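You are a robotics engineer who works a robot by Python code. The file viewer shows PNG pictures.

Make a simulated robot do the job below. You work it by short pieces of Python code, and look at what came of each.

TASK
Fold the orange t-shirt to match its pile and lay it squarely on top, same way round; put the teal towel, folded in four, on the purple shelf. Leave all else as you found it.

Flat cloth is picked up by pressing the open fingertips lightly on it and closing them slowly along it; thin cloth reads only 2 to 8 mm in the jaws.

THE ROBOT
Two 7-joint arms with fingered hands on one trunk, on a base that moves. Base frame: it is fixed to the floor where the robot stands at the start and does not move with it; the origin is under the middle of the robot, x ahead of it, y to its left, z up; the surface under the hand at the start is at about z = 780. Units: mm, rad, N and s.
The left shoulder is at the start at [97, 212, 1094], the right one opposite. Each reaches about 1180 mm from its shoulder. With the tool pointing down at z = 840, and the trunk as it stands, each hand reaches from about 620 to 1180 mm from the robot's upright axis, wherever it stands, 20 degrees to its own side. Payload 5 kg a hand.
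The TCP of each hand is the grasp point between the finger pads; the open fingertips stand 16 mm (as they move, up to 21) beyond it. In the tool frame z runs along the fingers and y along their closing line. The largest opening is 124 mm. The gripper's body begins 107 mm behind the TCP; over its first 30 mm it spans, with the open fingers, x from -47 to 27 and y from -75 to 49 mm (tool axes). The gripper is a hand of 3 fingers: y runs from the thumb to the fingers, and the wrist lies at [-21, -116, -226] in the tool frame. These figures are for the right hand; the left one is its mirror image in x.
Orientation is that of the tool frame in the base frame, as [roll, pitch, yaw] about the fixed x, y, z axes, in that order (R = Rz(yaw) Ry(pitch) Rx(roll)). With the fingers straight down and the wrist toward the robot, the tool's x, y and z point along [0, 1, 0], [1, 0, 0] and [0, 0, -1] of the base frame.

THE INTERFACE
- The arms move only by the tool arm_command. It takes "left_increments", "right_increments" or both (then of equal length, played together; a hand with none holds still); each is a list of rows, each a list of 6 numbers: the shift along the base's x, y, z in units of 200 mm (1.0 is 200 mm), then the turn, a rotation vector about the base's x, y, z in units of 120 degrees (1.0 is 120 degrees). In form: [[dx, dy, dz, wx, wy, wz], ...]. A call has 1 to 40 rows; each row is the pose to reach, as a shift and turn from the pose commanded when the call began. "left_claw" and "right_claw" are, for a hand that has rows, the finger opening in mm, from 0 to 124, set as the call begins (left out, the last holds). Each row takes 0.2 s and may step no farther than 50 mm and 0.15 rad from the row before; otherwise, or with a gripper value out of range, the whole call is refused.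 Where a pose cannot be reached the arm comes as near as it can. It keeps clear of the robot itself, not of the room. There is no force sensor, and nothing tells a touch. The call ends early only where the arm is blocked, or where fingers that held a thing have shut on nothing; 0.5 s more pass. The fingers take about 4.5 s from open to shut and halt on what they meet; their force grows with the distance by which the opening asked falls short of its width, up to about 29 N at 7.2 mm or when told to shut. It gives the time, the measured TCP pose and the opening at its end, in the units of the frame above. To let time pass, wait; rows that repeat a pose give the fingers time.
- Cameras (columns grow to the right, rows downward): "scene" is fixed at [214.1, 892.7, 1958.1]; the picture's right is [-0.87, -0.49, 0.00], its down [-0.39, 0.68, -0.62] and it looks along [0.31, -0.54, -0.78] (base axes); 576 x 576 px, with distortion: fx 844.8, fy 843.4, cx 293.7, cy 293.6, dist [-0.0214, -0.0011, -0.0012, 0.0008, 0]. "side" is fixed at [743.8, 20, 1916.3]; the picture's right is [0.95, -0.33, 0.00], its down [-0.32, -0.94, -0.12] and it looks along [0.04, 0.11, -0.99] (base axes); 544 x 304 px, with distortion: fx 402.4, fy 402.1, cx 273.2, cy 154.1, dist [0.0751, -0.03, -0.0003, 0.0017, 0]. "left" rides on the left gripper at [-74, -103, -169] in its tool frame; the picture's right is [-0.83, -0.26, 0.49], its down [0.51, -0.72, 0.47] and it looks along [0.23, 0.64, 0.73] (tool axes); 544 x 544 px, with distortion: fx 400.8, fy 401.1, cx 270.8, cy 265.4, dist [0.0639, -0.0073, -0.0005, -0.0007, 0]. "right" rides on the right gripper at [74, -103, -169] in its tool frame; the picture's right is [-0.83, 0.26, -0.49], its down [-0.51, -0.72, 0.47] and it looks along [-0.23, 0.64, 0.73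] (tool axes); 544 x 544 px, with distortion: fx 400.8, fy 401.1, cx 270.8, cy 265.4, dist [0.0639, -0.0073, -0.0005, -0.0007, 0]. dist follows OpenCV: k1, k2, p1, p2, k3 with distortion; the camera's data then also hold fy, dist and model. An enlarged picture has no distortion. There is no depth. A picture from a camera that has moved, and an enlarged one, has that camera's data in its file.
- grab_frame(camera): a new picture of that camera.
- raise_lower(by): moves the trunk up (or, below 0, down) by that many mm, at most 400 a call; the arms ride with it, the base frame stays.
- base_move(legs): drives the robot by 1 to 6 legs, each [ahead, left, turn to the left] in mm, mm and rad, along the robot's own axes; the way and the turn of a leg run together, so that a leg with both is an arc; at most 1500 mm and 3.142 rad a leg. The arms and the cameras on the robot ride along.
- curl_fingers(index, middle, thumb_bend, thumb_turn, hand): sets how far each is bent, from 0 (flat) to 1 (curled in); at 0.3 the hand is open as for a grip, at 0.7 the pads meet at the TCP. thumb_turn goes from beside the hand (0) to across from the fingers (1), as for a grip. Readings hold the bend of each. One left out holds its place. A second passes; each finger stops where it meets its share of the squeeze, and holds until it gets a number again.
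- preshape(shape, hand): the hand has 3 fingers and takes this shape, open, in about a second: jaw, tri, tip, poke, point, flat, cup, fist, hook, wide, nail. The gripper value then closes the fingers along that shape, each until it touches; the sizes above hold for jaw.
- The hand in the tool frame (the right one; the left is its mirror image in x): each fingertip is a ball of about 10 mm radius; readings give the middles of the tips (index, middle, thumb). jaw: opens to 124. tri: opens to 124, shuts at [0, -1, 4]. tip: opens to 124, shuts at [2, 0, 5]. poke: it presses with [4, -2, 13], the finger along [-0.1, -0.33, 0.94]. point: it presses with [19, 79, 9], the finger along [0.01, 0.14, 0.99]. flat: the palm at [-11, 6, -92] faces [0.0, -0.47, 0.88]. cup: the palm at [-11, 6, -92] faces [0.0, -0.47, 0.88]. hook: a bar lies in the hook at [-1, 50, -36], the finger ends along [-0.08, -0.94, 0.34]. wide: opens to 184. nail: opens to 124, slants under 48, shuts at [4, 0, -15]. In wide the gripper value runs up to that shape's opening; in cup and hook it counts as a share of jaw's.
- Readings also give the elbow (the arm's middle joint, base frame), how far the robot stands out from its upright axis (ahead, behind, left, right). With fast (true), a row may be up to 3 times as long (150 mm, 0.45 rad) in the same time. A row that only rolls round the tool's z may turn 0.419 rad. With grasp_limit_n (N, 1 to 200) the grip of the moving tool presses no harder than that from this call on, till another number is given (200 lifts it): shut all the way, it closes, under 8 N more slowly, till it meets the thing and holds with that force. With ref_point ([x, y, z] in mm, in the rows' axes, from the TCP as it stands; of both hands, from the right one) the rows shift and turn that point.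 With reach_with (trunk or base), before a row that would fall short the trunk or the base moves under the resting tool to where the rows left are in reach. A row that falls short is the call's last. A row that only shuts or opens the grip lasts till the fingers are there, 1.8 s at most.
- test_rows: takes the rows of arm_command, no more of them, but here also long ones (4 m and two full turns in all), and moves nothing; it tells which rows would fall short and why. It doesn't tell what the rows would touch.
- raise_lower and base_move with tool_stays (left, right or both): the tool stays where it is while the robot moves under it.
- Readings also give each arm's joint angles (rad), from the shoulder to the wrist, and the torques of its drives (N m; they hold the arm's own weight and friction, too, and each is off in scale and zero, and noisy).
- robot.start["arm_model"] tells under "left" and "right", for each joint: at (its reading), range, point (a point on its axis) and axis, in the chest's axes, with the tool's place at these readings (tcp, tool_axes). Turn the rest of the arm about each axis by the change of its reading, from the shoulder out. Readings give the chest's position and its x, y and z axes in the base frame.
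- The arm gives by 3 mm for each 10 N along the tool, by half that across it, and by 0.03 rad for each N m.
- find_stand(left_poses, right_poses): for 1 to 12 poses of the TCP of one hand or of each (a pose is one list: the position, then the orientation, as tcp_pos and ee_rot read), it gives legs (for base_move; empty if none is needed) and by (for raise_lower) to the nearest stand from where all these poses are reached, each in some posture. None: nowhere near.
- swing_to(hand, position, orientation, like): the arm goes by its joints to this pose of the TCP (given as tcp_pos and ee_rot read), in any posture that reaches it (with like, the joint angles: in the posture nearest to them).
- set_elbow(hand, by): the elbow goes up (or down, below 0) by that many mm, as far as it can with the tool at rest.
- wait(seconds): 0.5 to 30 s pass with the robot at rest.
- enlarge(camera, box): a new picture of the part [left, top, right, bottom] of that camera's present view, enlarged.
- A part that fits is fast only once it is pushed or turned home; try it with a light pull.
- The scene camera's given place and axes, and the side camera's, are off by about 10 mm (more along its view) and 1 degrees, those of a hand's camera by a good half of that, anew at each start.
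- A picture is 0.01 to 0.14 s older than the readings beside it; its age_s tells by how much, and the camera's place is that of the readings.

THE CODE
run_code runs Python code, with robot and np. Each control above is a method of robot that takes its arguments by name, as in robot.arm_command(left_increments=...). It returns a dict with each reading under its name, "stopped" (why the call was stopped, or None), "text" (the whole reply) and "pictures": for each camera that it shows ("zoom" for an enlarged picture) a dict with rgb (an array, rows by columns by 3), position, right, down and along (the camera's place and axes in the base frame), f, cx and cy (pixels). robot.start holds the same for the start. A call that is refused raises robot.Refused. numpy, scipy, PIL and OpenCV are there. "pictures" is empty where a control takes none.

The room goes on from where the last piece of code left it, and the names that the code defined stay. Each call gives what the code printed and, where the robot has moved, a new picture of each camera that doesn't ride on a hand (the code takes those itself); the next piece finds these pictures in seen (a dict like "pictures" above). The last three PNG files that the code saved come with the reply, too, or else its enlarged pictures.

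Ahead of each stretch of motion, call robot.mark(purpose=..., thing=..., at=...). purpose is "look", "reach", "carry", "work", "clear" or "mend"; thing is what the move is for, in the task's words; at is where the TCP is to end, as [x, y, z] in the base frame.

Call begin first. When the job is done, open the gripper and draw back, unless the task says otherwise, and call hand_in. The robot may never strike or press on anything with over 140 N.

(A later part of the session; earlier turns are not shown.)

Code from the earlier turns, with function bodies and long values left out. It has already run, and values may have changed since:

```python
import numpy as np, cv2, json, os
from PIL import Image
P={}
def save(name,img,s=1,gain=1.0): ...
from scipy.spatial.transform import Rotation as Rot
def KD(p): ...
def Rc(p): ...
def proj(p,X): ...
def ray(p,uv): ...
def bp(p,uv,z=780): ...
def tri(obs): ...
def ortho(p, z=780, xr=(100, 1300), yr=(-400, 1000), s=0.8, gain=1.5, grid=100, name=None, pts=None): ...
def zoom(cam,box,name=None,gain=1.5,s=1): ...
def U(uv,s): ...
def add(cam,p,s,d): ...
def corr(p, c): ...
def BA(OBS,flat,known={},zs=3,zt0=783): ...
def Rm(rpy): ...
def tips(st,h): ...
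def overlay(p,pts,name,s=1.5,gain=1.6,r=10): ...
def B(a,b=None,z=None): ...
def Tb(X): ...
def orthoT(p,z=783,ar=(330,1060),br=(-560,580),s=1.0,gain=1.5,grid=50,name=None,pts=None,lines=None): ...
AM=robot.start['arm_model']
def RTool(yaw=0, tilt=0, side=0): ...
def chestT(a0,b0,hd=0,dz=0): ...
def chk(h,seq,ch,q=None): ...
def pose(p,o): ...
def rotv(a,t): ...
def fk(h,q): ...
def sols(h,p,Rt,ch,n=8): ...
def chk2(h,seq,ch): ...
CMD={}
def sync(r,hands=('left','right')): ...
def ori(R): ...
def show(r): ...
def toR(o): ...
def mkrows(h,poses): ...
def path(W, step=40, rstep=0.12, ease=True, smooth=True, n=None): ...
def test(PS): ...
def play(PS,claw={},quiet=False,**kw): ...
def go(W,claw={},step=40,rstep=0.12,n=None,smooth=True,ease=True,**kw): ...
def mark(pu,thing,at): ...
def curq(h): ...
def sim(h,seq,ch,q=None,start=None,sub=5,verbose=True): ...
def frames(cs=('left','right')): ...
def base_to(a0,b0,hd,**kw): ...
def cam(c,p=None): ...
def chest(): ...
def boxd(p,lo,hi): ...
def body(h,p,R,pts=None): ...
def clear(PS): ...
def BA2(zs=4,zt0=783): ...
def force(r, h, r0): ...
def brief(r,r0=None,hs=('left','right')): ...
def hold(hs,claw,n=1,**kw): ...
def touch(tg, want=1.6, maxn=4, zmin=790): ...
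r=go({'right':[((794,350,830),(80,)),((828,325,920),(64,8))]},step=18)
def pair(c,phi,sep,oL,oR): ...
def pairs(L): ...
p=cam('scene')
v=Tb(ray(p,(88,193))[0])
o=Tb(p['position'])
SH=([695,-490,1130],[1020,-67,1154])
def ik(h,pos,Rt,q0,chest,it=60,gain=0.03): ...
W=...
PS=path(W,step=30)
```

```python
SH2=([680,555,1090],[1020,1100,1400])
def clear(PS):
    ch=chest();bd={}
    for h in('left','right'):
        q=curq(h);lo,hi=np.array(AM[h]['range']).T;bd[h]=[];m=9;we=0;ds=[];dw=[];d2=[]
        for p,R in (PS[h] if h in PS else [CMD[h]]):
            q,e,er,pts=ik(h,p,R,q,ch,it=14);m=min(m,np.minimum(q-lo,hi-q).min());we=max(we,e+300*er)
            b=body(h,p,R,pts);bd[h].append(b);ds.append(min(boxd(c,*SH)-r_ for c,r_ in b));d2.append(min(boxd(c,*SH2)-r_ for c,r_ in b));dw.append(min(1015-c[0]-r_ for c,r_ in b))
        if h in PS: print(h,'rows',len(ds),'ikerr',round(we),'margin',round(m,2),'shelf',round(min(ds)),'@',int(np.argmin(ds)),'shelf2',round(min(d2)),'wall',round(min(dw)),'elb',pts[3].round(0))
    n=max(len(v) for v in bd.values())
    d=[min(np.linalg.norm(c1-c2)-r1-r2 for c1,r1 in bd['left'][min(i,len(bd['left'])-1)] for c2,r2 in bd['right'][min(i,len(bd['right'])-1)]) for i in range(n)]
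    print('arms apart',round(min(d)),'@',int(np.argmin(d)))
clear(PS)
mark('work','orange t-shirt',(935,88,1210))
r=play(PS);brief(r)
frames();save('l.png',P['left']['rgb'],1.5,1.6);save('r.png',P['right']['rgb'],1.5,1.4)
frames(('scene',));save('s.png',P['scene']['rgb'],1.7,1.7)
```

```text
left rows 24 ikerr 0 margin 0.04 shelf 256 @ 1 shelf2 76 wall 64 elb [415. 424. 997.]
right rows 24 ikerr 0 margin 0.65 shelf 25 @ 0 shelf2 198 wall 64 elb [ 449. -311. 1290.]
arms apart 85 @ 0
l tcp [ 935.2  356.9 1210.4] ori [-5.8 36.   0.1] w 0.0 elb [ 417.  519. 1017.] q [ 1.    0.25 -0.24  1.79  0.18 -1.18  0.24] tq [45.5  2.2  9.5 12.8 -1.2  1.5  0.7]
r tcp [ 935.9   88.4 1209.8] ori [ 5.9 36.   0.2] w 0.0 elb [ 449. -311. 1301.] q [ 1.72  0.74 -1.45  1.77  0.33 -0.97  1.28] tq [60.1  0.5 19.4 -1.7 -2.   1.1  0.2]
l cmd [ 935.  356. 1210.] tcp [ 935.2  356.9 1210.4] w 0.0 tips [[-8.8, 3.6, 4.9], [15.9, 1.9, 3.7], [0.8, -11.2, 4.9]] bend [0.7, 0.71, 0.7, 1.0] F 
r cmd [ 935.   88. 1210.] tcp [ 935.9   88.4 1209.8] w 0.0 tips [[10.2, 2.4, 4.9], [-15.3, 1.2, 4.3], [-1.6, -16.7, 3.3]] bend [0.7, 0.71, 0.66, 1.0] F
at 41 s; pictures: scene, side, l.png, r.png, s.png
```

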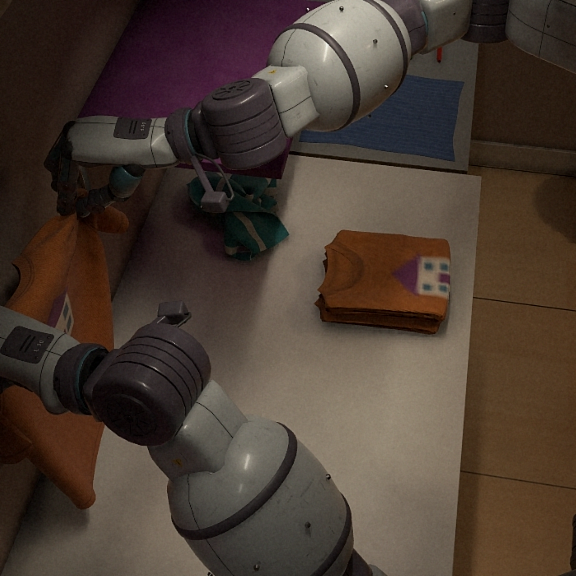

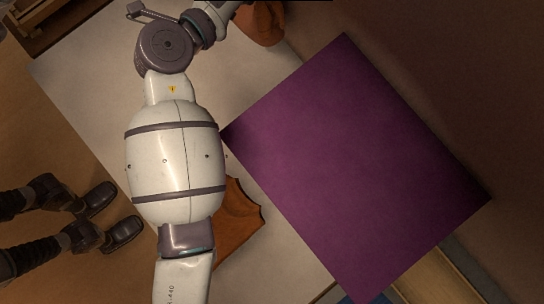

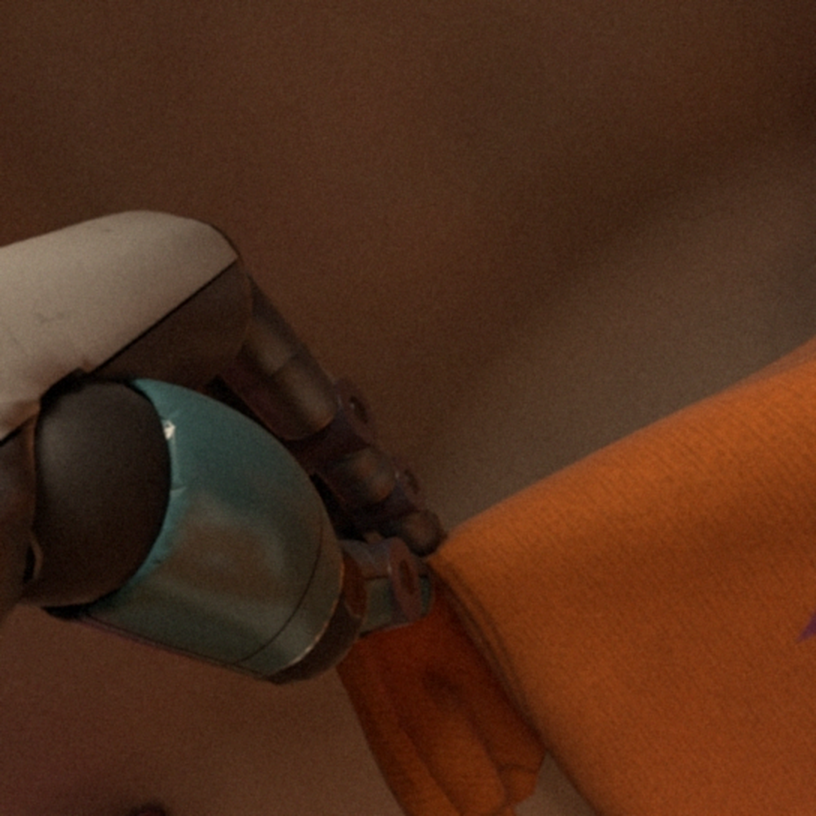

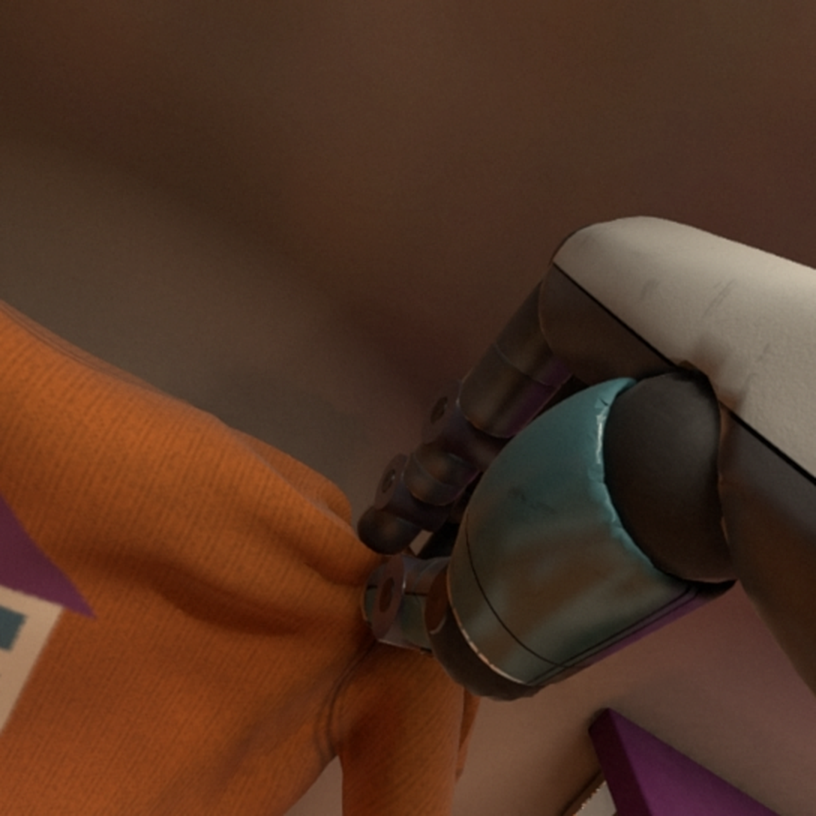

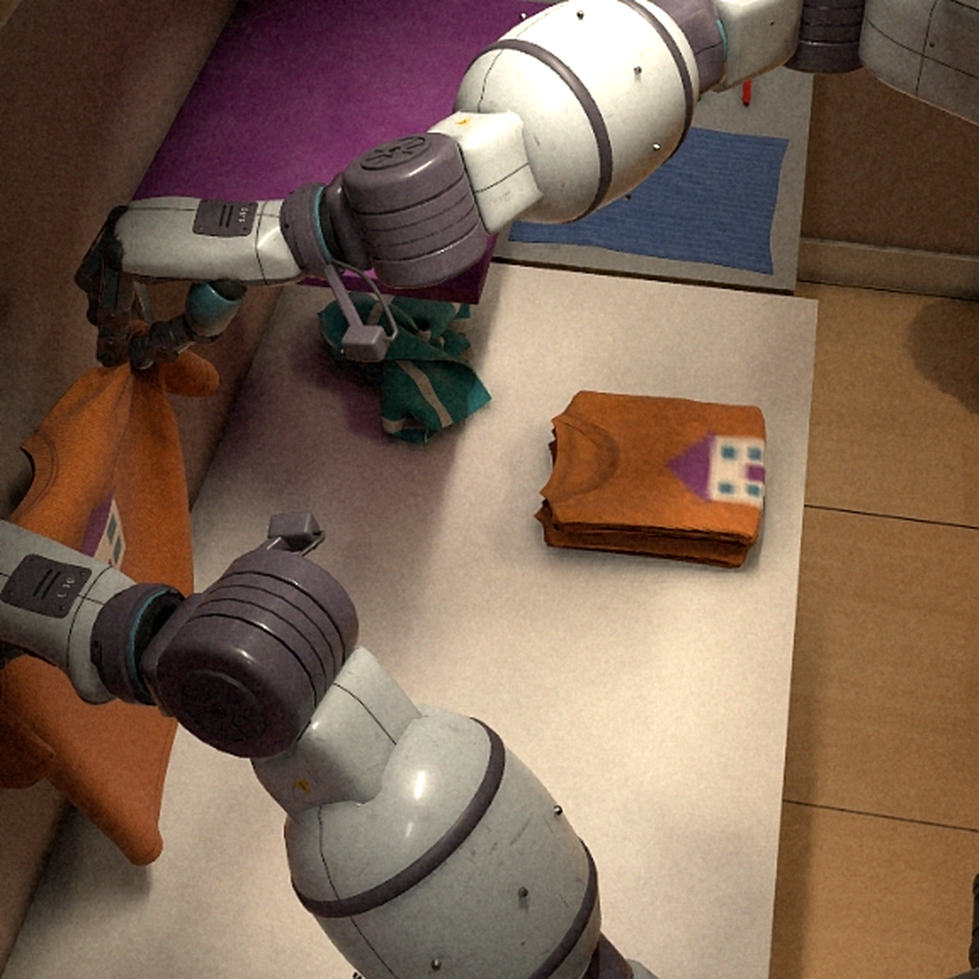

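```python
p=cam('scene');v=Tb(ray(p,U((150,862),1.7))[0]);o=Tb(p['position'])
for z in(790,810,830):print(o+v*(z-o[2])/v[2])
W=pairs([((925,222,1180),-90,270,(-6,36),(6,36)),((740,222,1010),-90,272,(-8,40),(8,40)),((585,222,860),-90,274,(-10,44),(10,44)),((528,222,818),-90,276,(-10,45),(10,45))])
PS=path(W,step=[20,28,28,16]);clear(PS);t=robot.test_rows(**{h+'_increments':mkrows(h,PS[h]) for h in PS});print(t['text'][:200])
if 'every row is in reach' in t['text']:
    mark('work','orange t-shirt',(528,84,818))
    r=play(PS);brief(r)
    frames(('left','right','scene','side'));save('l.png',P['left']['rgb'],1.5,1.6);save('r.png',P['right']['rgb'],1.5,1.4)
    orthoT(cam('scene'),z=787,name='c.png')
```

```text
[928.472 307.424 790.   ]
[921.345 315.339 810.   ]
[914.218 323.253 830.   ]
left rows 27 ikerr 0 margin 0.29 shelf 347 @ 5 shelf2 50 wall 66 elb [-138.  516.  926.]
right rows 27 ikerr 0 margin 0.3 shelf 54 @ 7 shelf2 385 wall 66 elb [ 233. -380. 1074.]
arms apart 104 @ 0
every row is in reach
left fingertips at the last pose, as now bent (base frame): [[380.0, 512.0, 817.0], [374.0, 537.0, 816.0], [367.0, 520.0, 807.0]]
right fingertips at the last pose, as now bent (
l tcp [528.4 360.3 817.9] ori [-9.7 44.9 -0.2] w 0.0 elb [-139.  514.  925.] q [-0.29  0.22 -0.11  2.17 -0.16 -0.16  0.3 ] tq [ 1.   3.7  3.7 18.  -0.5  1.5  0.8]
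r tcp [528.7  84.3 818.2] ori [10.  44.9 -0.3] w 0.0 elb [ 248. -378. 1081.] q [ 0.88  0.94 -1.75  2.17 -1.03 -1.29  1.9 ] tq [24.7  8.  10.1  8.5 -1.7 -0.3  0.3]
l cmd [528. 360. 818.] tcp [528.4 360.3 817.9] w 0.0 tips [[-8.8, 3.6, 4.9], [15.9, 1.9, 3.7], [0.8, -11.2, 4.9]] bend [0.7, 0.71, 0.7, 1.0] F 
r cmd [528.  84. 818.] tcp [528.7  84.3 818.2] w 0.0 tips [[9.8, 3.1, 5.9], [-15.3, 1.2, 4.3], [-0.6, -15.6, 3.5]] bend [0.7, 0.71, 0.67, 1.0] F
at 48 s; pictures: scene, side, l.png, r.png, c.png
```

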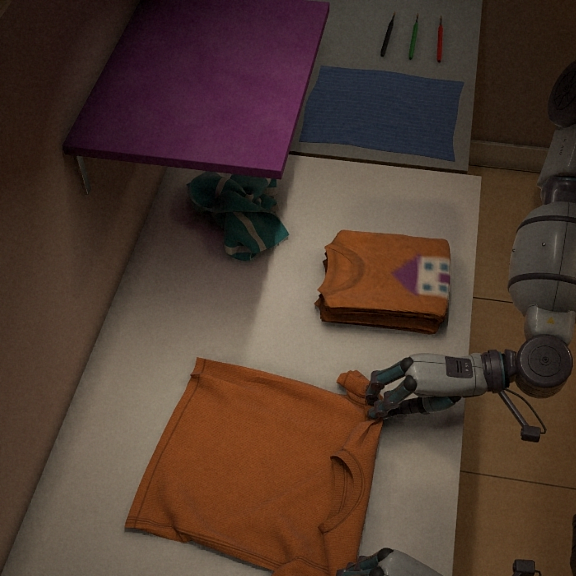

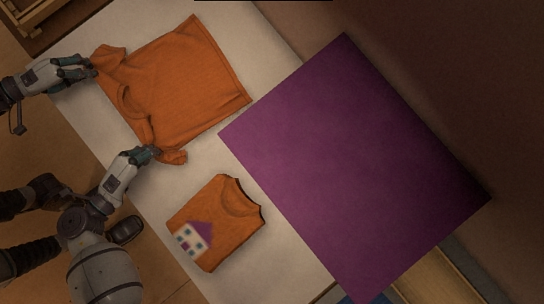

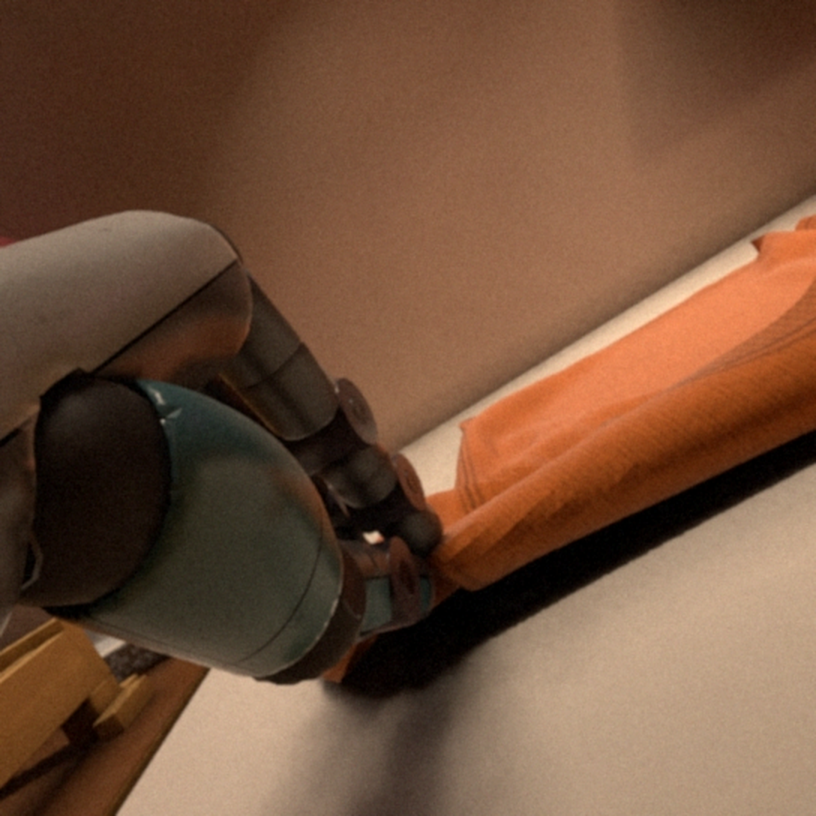

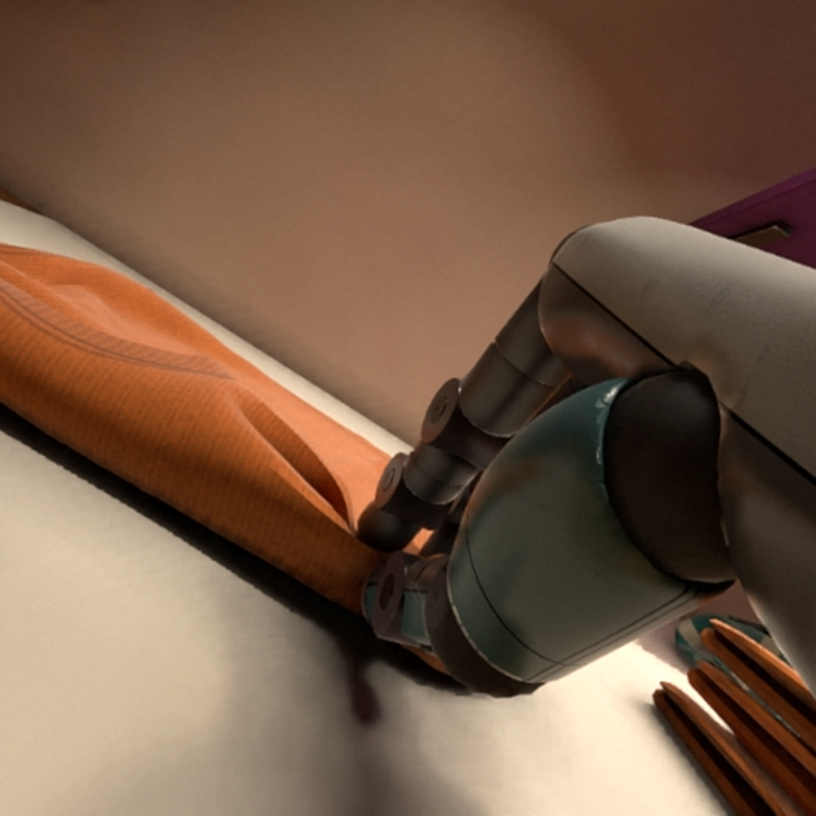

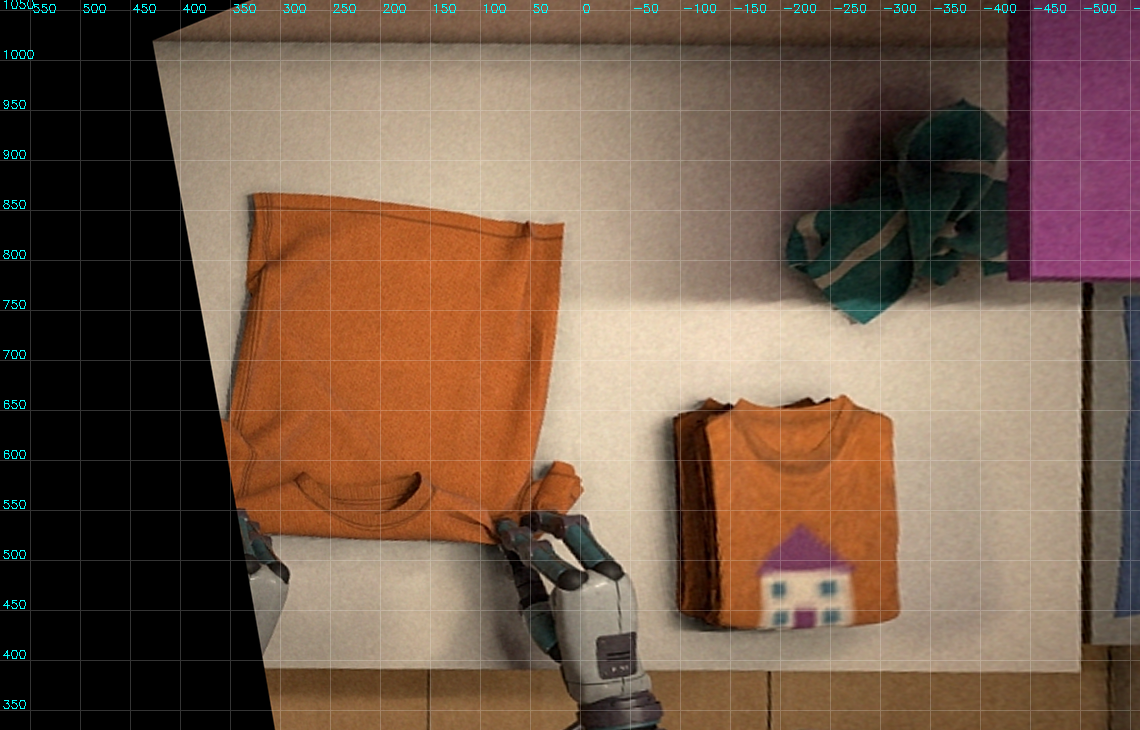

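```python
Za=zoom('side',[70,0,270,180],'a.png',1.5,2.5)
Zb=zoom('scene',[170,340,410,576],'b.png',1.7,1.7)
orthoT(cam('side',Za),z=790,ar=(390,950),br=(-80,520),s=1.7,name='c.png')
```

```text
at 49 s; pictures: a.png, b.png, c.png
```

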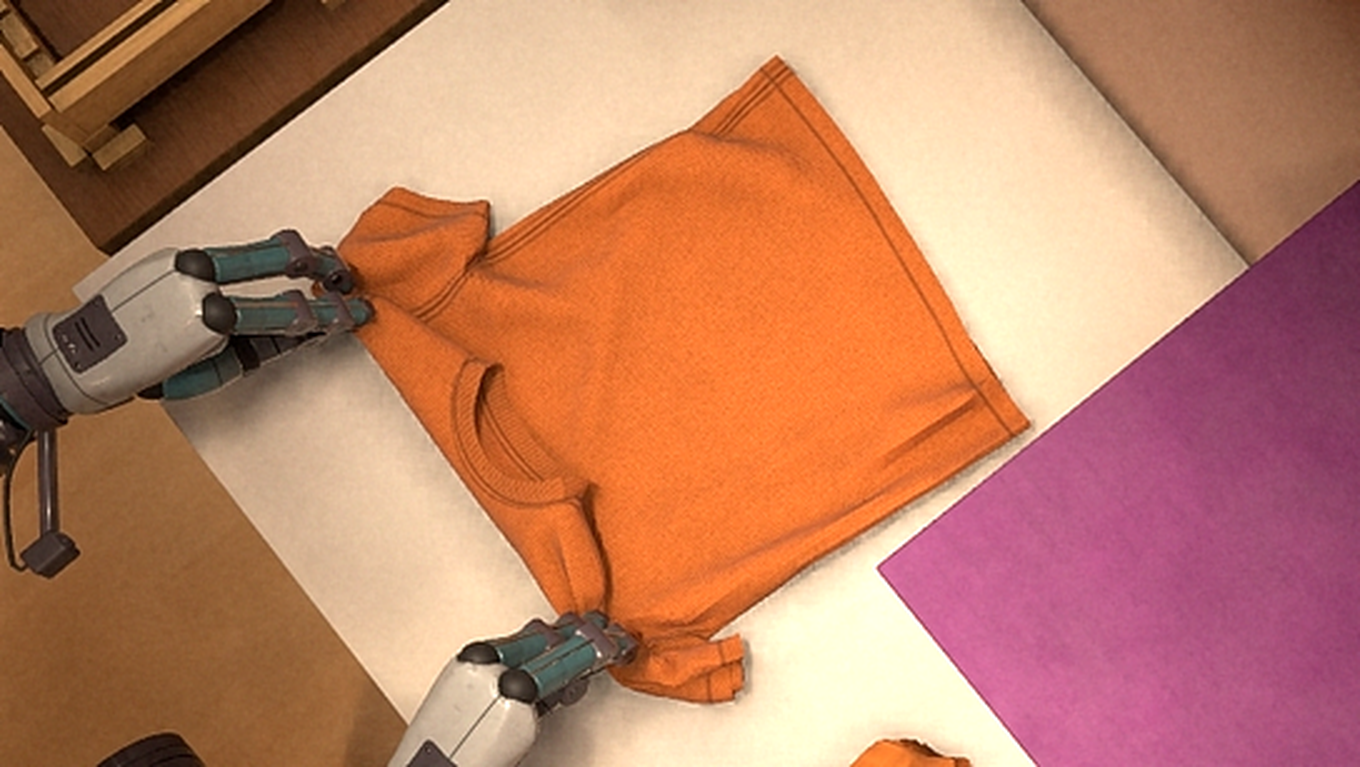

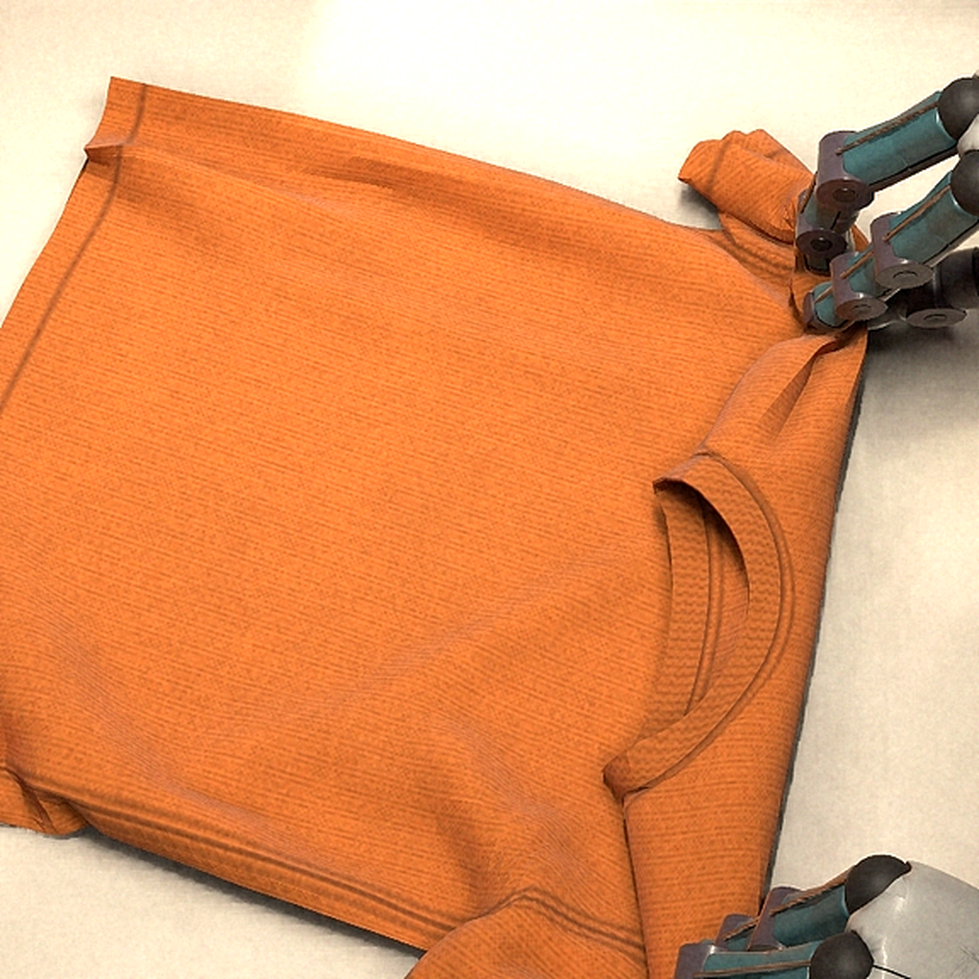

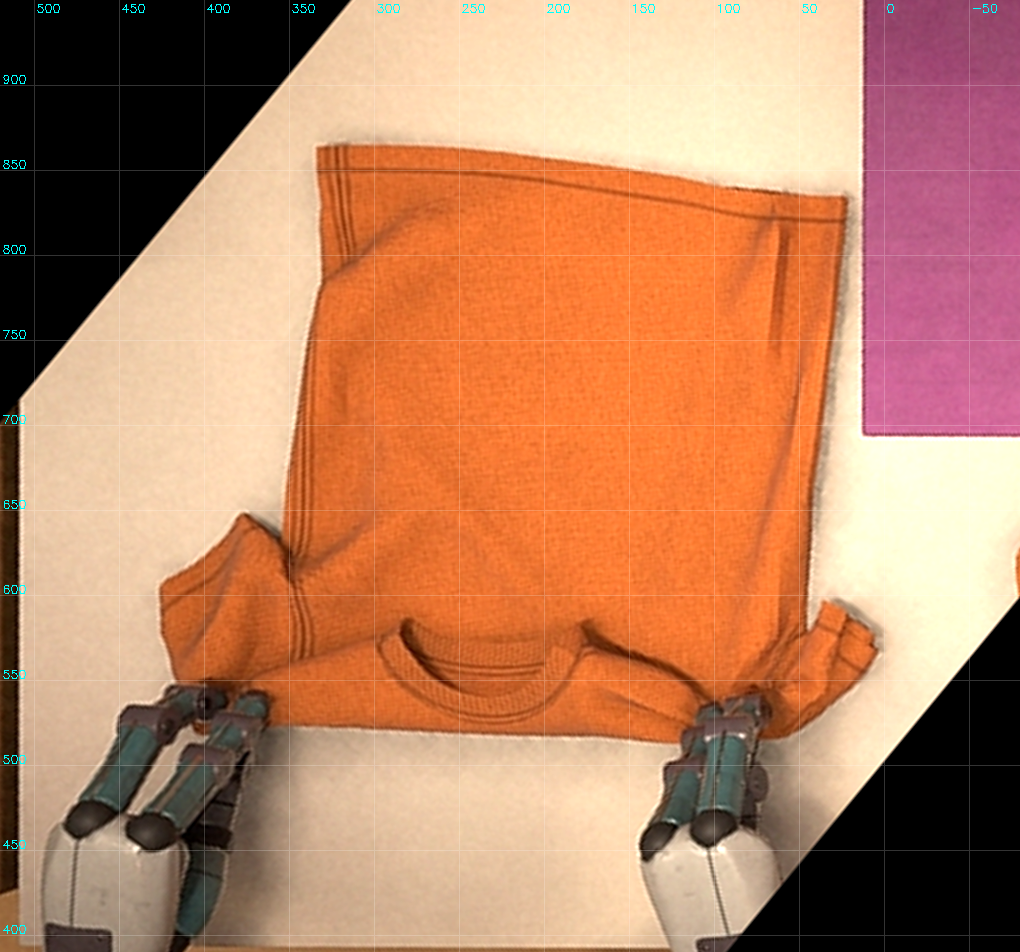

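```python
mark('clear','orange t-shirt',(490,60,900))
r=hold(['left','right'],{'left':24,'right':24},n=1);brief(r)
W={'left':[((492,368,826),(-10,42)),((490,400,900),(-30,15))],'right':[((492,76,826),(10,42)),((490,50,900),(35,15))]}
PS=path(W,step=[18,30]);clear(PS)
r=play(PS);
frames(('left','right','scene','side'))
Za=zoom('side',[70,0,270,180],None)
Zb=zoom('scene',[170,340,410,576],'b.png',1.7,1.7)
orthoT(cam('side',Za),z=790,ar=(390,950),br=(-80,520),s=1.7,name='c.png')
Image.fromarray(np.hstack([np.clip(P[h]['rgb']*1.5,0,255).astype(np.uint8) for h in('left','right')])).save('a.png')
```

```text
l cmd [528. 360. 818.] tcp [528.5 360.5 817.5] w 23.5 tips [[-8.1, 22.2, 4.9], [14.8, 22.0, 5.2], [0.1, -24.6, 4.4]] bend [0.62, 0.62, 0.63, 1.0] F 
r cmd [528.  84. 818.] tcp [528.4  84.2 818.3] w 24.1 tips [[8.4, 22.1, 5.1], [-16.3, 21.9, 5.8], [-0.1, -22.7, 2.5]] bend [0.62, 0.62, 0.62, 1.0] F 
left rows 10 ikerr 0 margin 0.07 shelf 498 @ 9 shelf2 207 wall 480 elb [  26.  801. 1066.]
right rows 10 ikerr 0 margin 0.07 shelf 216 @ 9 shelf2 520 wall 480 elb [ 228. -458. 1243.]
arms apart 143 @ 0
l tcp [490.1 400.2 900.5] ori [-29.8  15.1  -0.1] w 23.8 elb [  23.  799. 1062.] q [-0.06  0.96 -0.19  2.44  0.49 -0.82  0.36] tq [10.5 20.1 13.8 12.7 -0.7  1.3  0.8]
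r tcp [490.1  50.3 900.9] ori [34.9 14.8  0. ] w 24.5 elb [ 235. -457. 1250.] q [ 1.39  1.25 -1.86  2.44 -0.01 -0.71  1.27] tq [28.1  6.5 10.1  5.8 -1.   1.1  0.4]
at 52 s; pictures: scene, side, b.png, c.png, a.png
```

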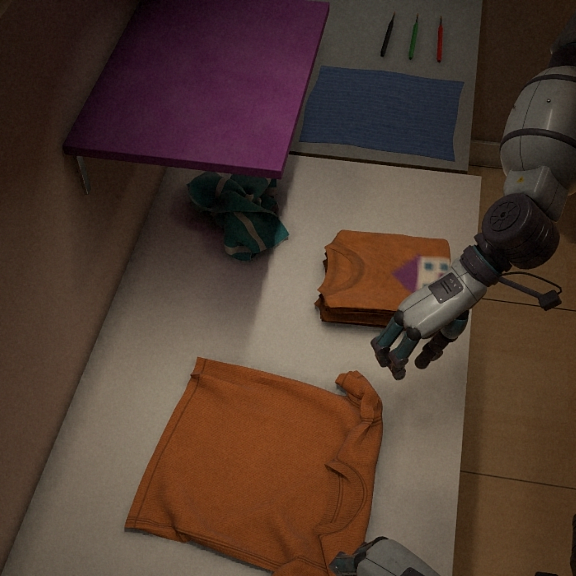

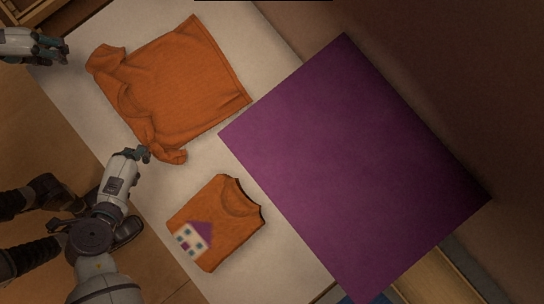

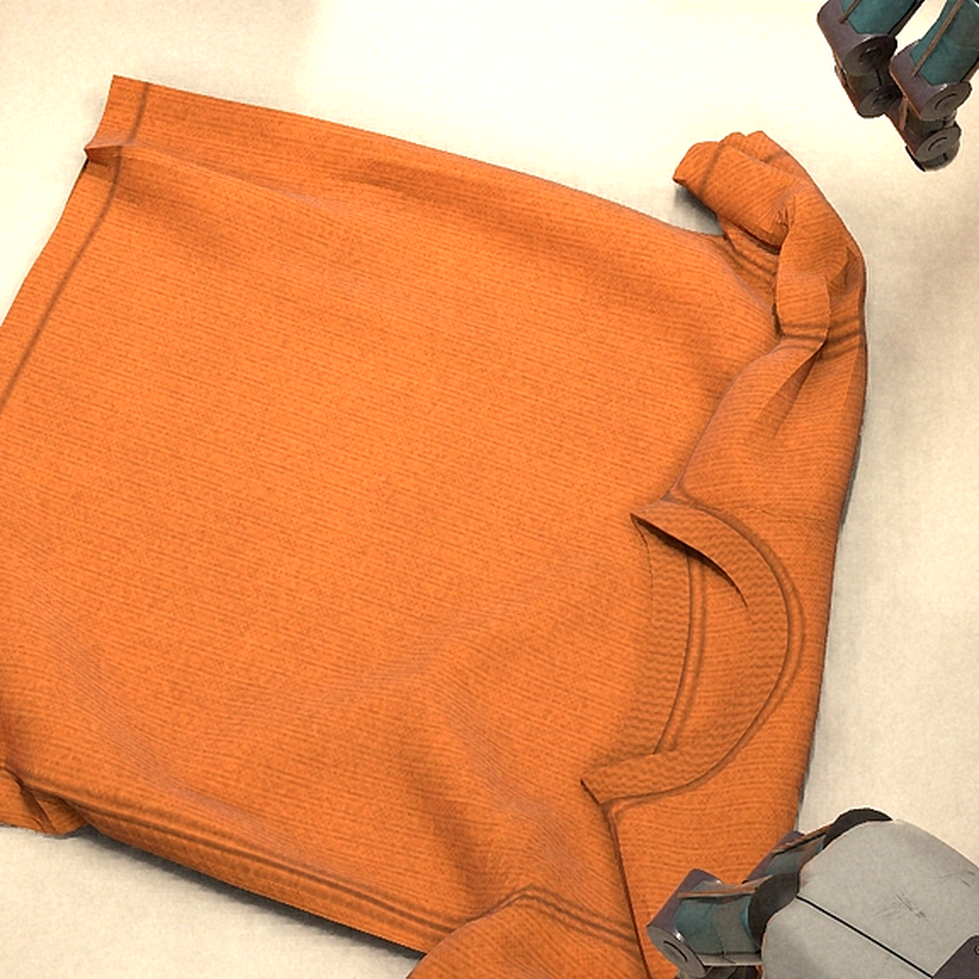

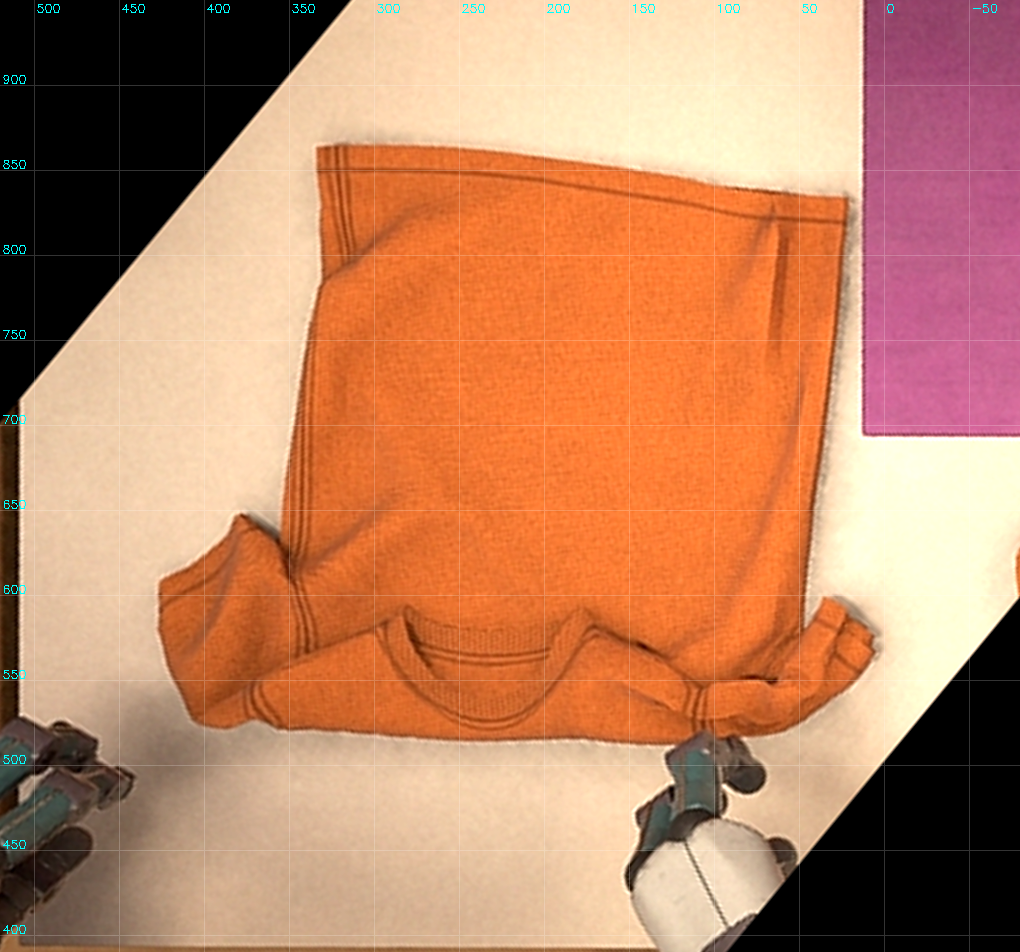

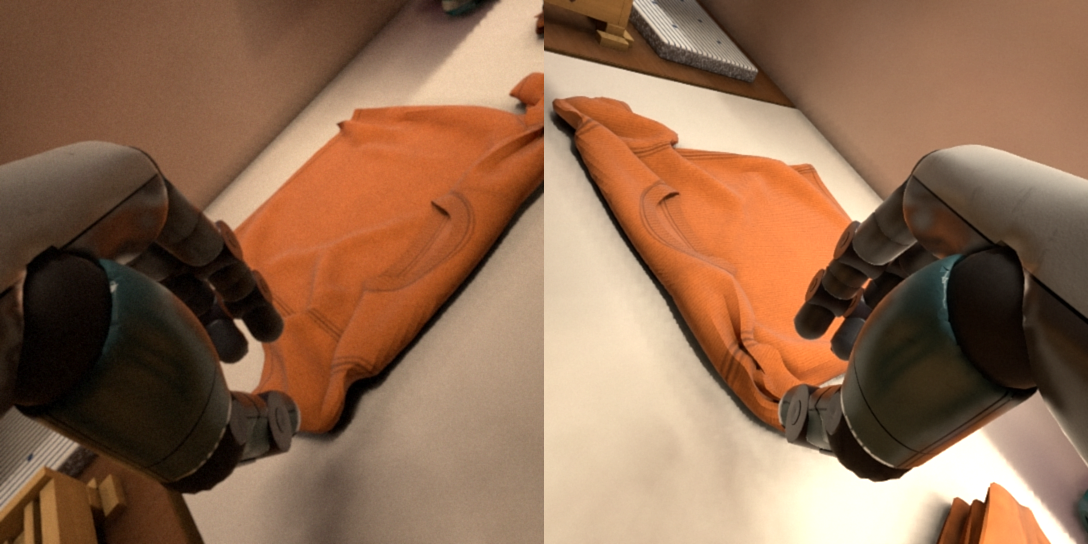

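```python
W={'left':[((640,340,900),(-45,5)),((765,232,822),(-52,0))],'right':[((520,150,890),(70,5)),((568,231,826),(93,0))]}
PS=path(W,step=40);clear(PS);t=robot.test_rows(**{h+'_increments':mkrows(h,PS[h]) for h in PS});print(t['text'][:300])
PS2={'left':PS['left']+[PS['left'][-1]]*4,'right':PS['right']+[(np.array([a,231,802.]),RTool(93)) for a in(568,520,470,425)]}
clear(PS2);t=robot.test_rows(**{h+'_increments':mkrows(h,PS2[h]) for h in PS});print(t['text'][:300])
```

```text
left rows 13 ikerr 0 margin 0.09 shelf 309 @ 12 shelf2 73 wall 187 elb [ 359.  603. 1000.]
right rows 13 ikerr 0 margin 0.08 shelf 62 @ 12 shelf2 318 wall 345 elb [ 509. -221. 1325.]
arms apart 10 @ 12
every row is in reach
left fingertips at the last pose, as now bent (base frame): [[653.0, 463.0, 817.0], [665.0, 482.0, 817.0], [619.0, 493.0, 818.0]]
right fingertips at the last pose, as now bent (base frame): [[437.0, 429.0, 821.0], [460.0, 439.0, 821.0], [463.0, 391.0, 823.0]]
left rows 17 ikerr 0 margin 0.09 shelf 309 @ 12 shelf2 73 wall 187 elb [ 360.  603. 1001.]
right rows 17 ikerr 0 margin 0.08 shelf 61 @ 13 shelf2 318 wall 345 elb [ 470. -270. 1244.]
arms apart 10 @ 12
every row is in reach
left fingertips at the last pose, as now bent (base frame): [[653.0, 463.0, 817.0], [665.0, 482.0, 817.0], [619.0, 493.0, 818.0]]
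right fingertips at the last pose, as now bent (base frame): [[303.0, 380.0, 797.0], [326.0, 390.0, 797.0], [329.0, 342.0, 799.0]]
at 52 s; pictures: scene, side
```

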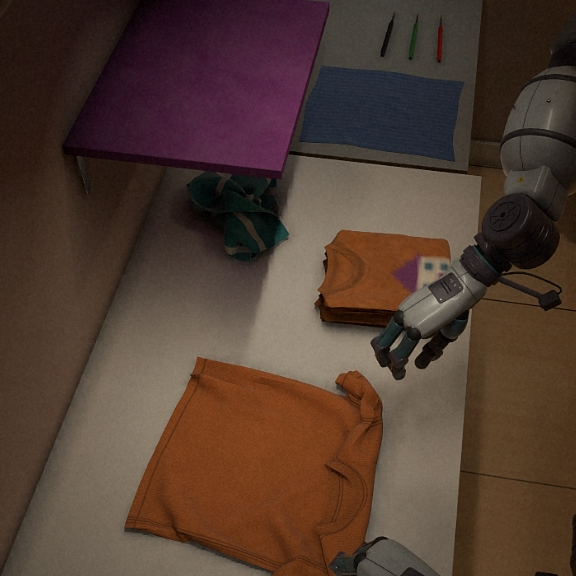

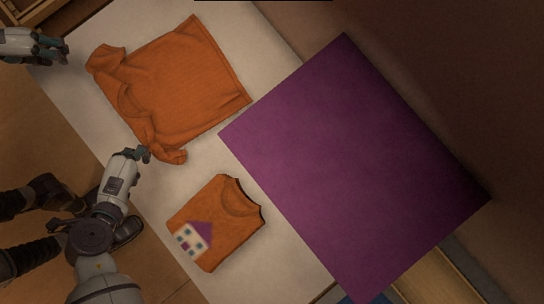

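```python
W={'left':[((660,340,900),(-55,5)),((785,215,815),(-66,0))],'right':[((520,150,890),(70,5)),((568,231,822),(93,0))]}
PS=path(W,step=40);clear(PS)
mark('mend','orange t-shirt',(568,231,803))
r=play(PS,{'left':40,'right':100});r0=r;brief(r)
frames();
a=orthoT(cam('right'),z=792,ar=(480,680),br=(120,340),s=3,pts=Tb(tips(r,'right')),grid=20)
Image.fromarray(a).save('a.png');save('r.png',P['right']['rgb'],1.5,1.4)
```

```text
left rows 13 ikerr 0 margin 0.1 shelf 297 @ 12 shelf2 40 wall 166 elb [ 395.  584. 1022.]
right rows 13 ikerr 84 margin 0.0 shelf 85 @ 9 shelf2 319 wall 345 elb [ 539. -103. 1431.]
arms apart 37 @ 12
l tcp [785.2 216.  815. ] ori [-66.   -0.1  -0.1] w 36.7 elb [ 394.  582. 1020.] q [ 1.    0.42 -0.84  1.42  1.1  -1.11 -0.55] tq [44.3  1.3 17.2 12.6  0.4  0.9  0.7]
r tcp [568.5 231.4 821.9] ori [92.7 -0.1  0.1] w 100.0 elb [ 403. -277. 1108.] q [ 1.21  0.65 -1.42  1.86  1.35 -0.9  -0.56] tq [47.7  0.8 16.9  3.9  0.7  1.5 -0.1]
l cmd [785. 215. 815.] tcp [785.2 216.  815. ] w 36.7 tips [[-7.4, 28.8, 5.0], [15.2, 28.8, 5.4], [0.4, -30.4, 4.3]] bend [0.57, 0.57, 0.58, 1.0] F 
r cmd [568. 231. 822.] tcp [568.5 231.4 821.9] w 100.0 tips [[9.2, 58.3, 4.9], [-15.4, 58.7, 5.1], [-0.6, -61.3, 3.3]] bend [0.38, 0.38, 0.38, 0.99] F
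at 58 s; pictures: scene, side, a.png, r.png
```

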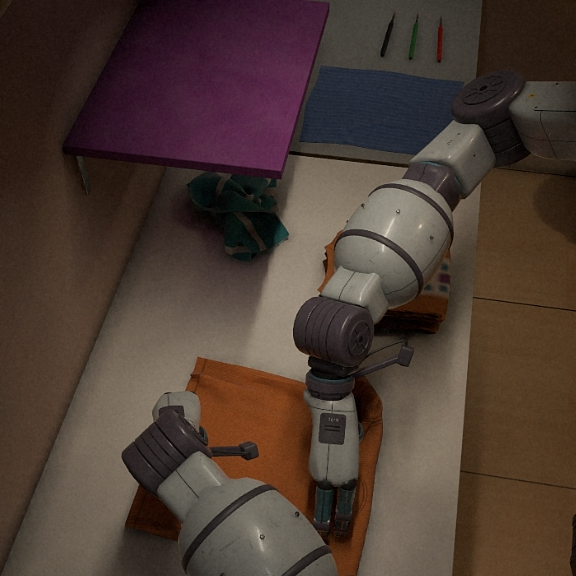

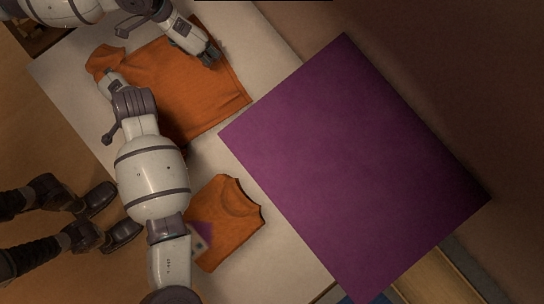

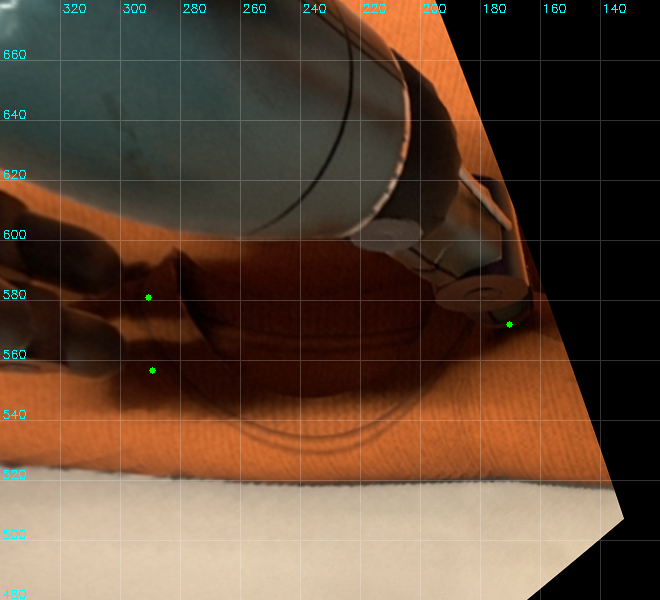

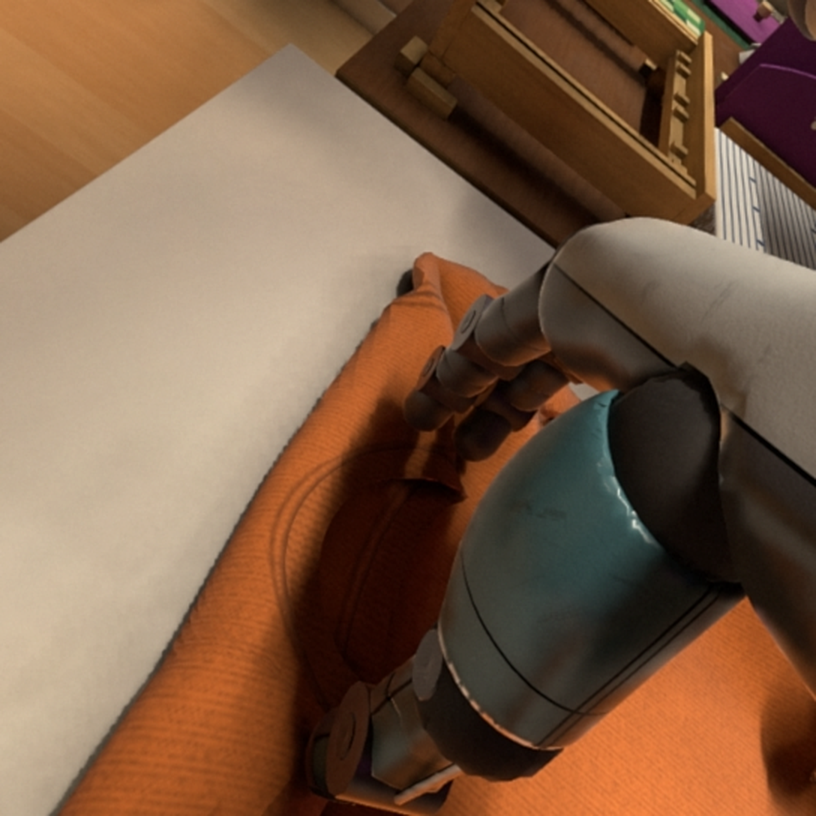

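```python
r=go({'left':[((785,215,798),(-66,))],'right':[((568,231,804),(93,))]},step=8,quiet=True);brief(r,r0)
```

```text
l cmd [785. 215. 798.] tcp [785.8 215.9 797.4] w 36.7 tips [[-7.4, 28.8, 5.0], [15.2, 28.8, 5.4], [0.4, -30.4, 4.3]] bend [0.57, 0.57, 0.58, 1.0] F [ 2.  -0.8 -0.2]
r cmd [568. 231. 804.] tcp [568.4 231.8 803.8] w 100.0 tips [[9.2, 58.3, 4.9], [-15.4, 58.7, 5.1], [-0.6, -61.3, 3.3]] bend [0.38, 0.38, 0.38, 0.99] F [ 3.6  3.8 -3.5]
at 59 s; pictures: scene, side
```

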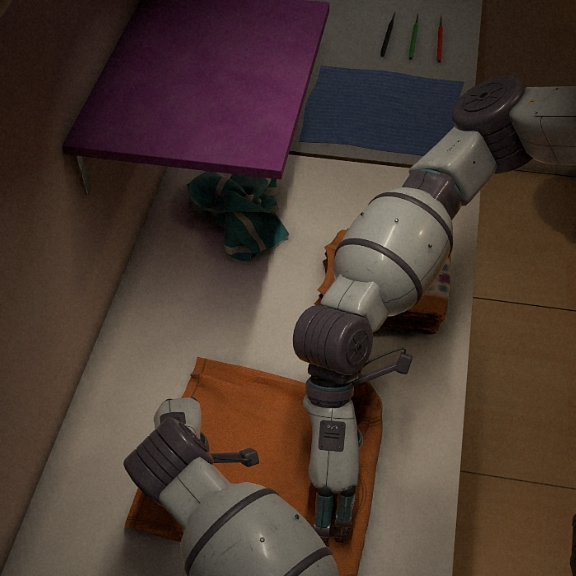

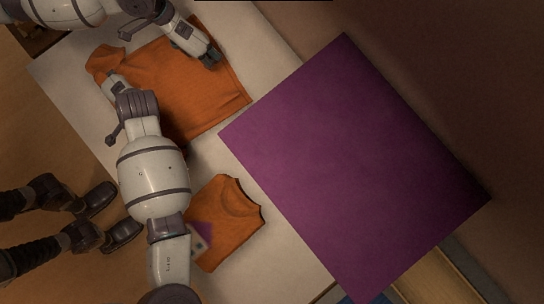

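```python
r=go({'left':[((785,215,793),(-66,))],'right':[((568,231,801),(93,))]},n=1,quiet=True);brief(r,r0)
frames(('right',));save('r.png',P['right']['rgb'],1.5,1.6)
```

```text
l cmd [785. 215. 793.] tcp [785.5 215.6 793.2] w 36.7 tips [[-7.4, 28.8, 5.0], [15.2, 28.8, 5.4], [0.4, -30.4, 4.3]] bend [0.57, 0.57, 0.58, 1.0] F [ 0.7 -0.8  2.3]
r cmd [568. 231. 801.] tcp [568.5 231.9 801.8] w 99.6 tips [[8.5, 59.7, 4.9], [-15.0, 58.9, 4.9], [-0.9, -61.0, 2.7]] bend [0.38, 0.38, 0.38, 0.98] F [ 2.7 -0.7  3.1]
at 60 s; pictures: scene, side, r.png
```

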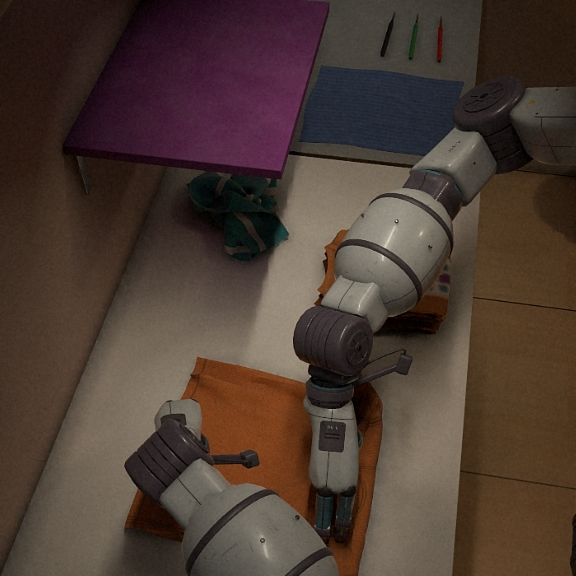

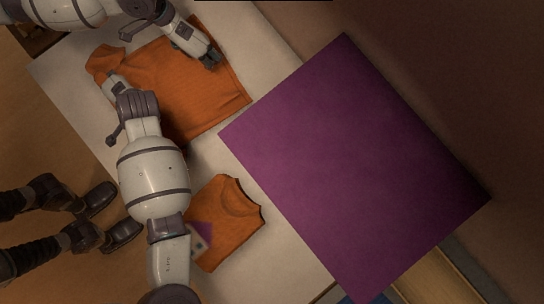

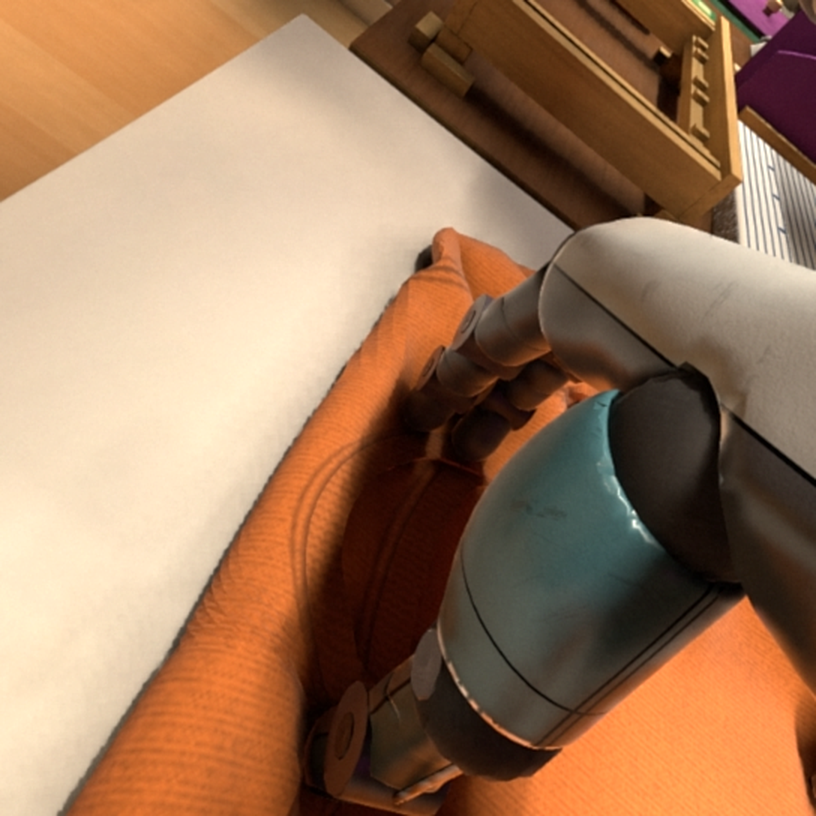

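```python
r=go({'left':[((785,215,789.5),(-66,))]},n=1,quiet=True)
mark('mend','orange t-shirt',(480,238,799))
r=go({'right':[((480,238,799),(90,))]},step=14,quiet=True);brief(r,r0)
frames();save('r.png',P['right']['rgb'],1.5,1.6);save('l.png',P['left']['rgb'],1.5,1.6)
Zb=zoom('scene',[200,340,440,576],'b.png',1.7,1.7)
```

```text
l cmd [785.  215.  789.5] tcp [784.9 215.1 792.1] w 31.6 tips [[-8.4, 22.6, 4.7], [15.3, 25.4, 4.4], [-1.4, -24.1, 2.6]] bend [0.62, 0.6, 0.6, 1.0] F [-1.6 -0.7  7.7]
r cmd [480. 238. 799.] tcp [481.1 238.8 801.1] w 93.5 tips [[8.9, 55.7, 4.7], [-15.8, 57.2, 5.4], [-1.2, -56.1, 4.1]] bend [0.4, 0.39, 0.4, 0.99] F [10.   1.   6.6]
at 63 s; pictures: scene, side, r.png, l.png, b.png
```

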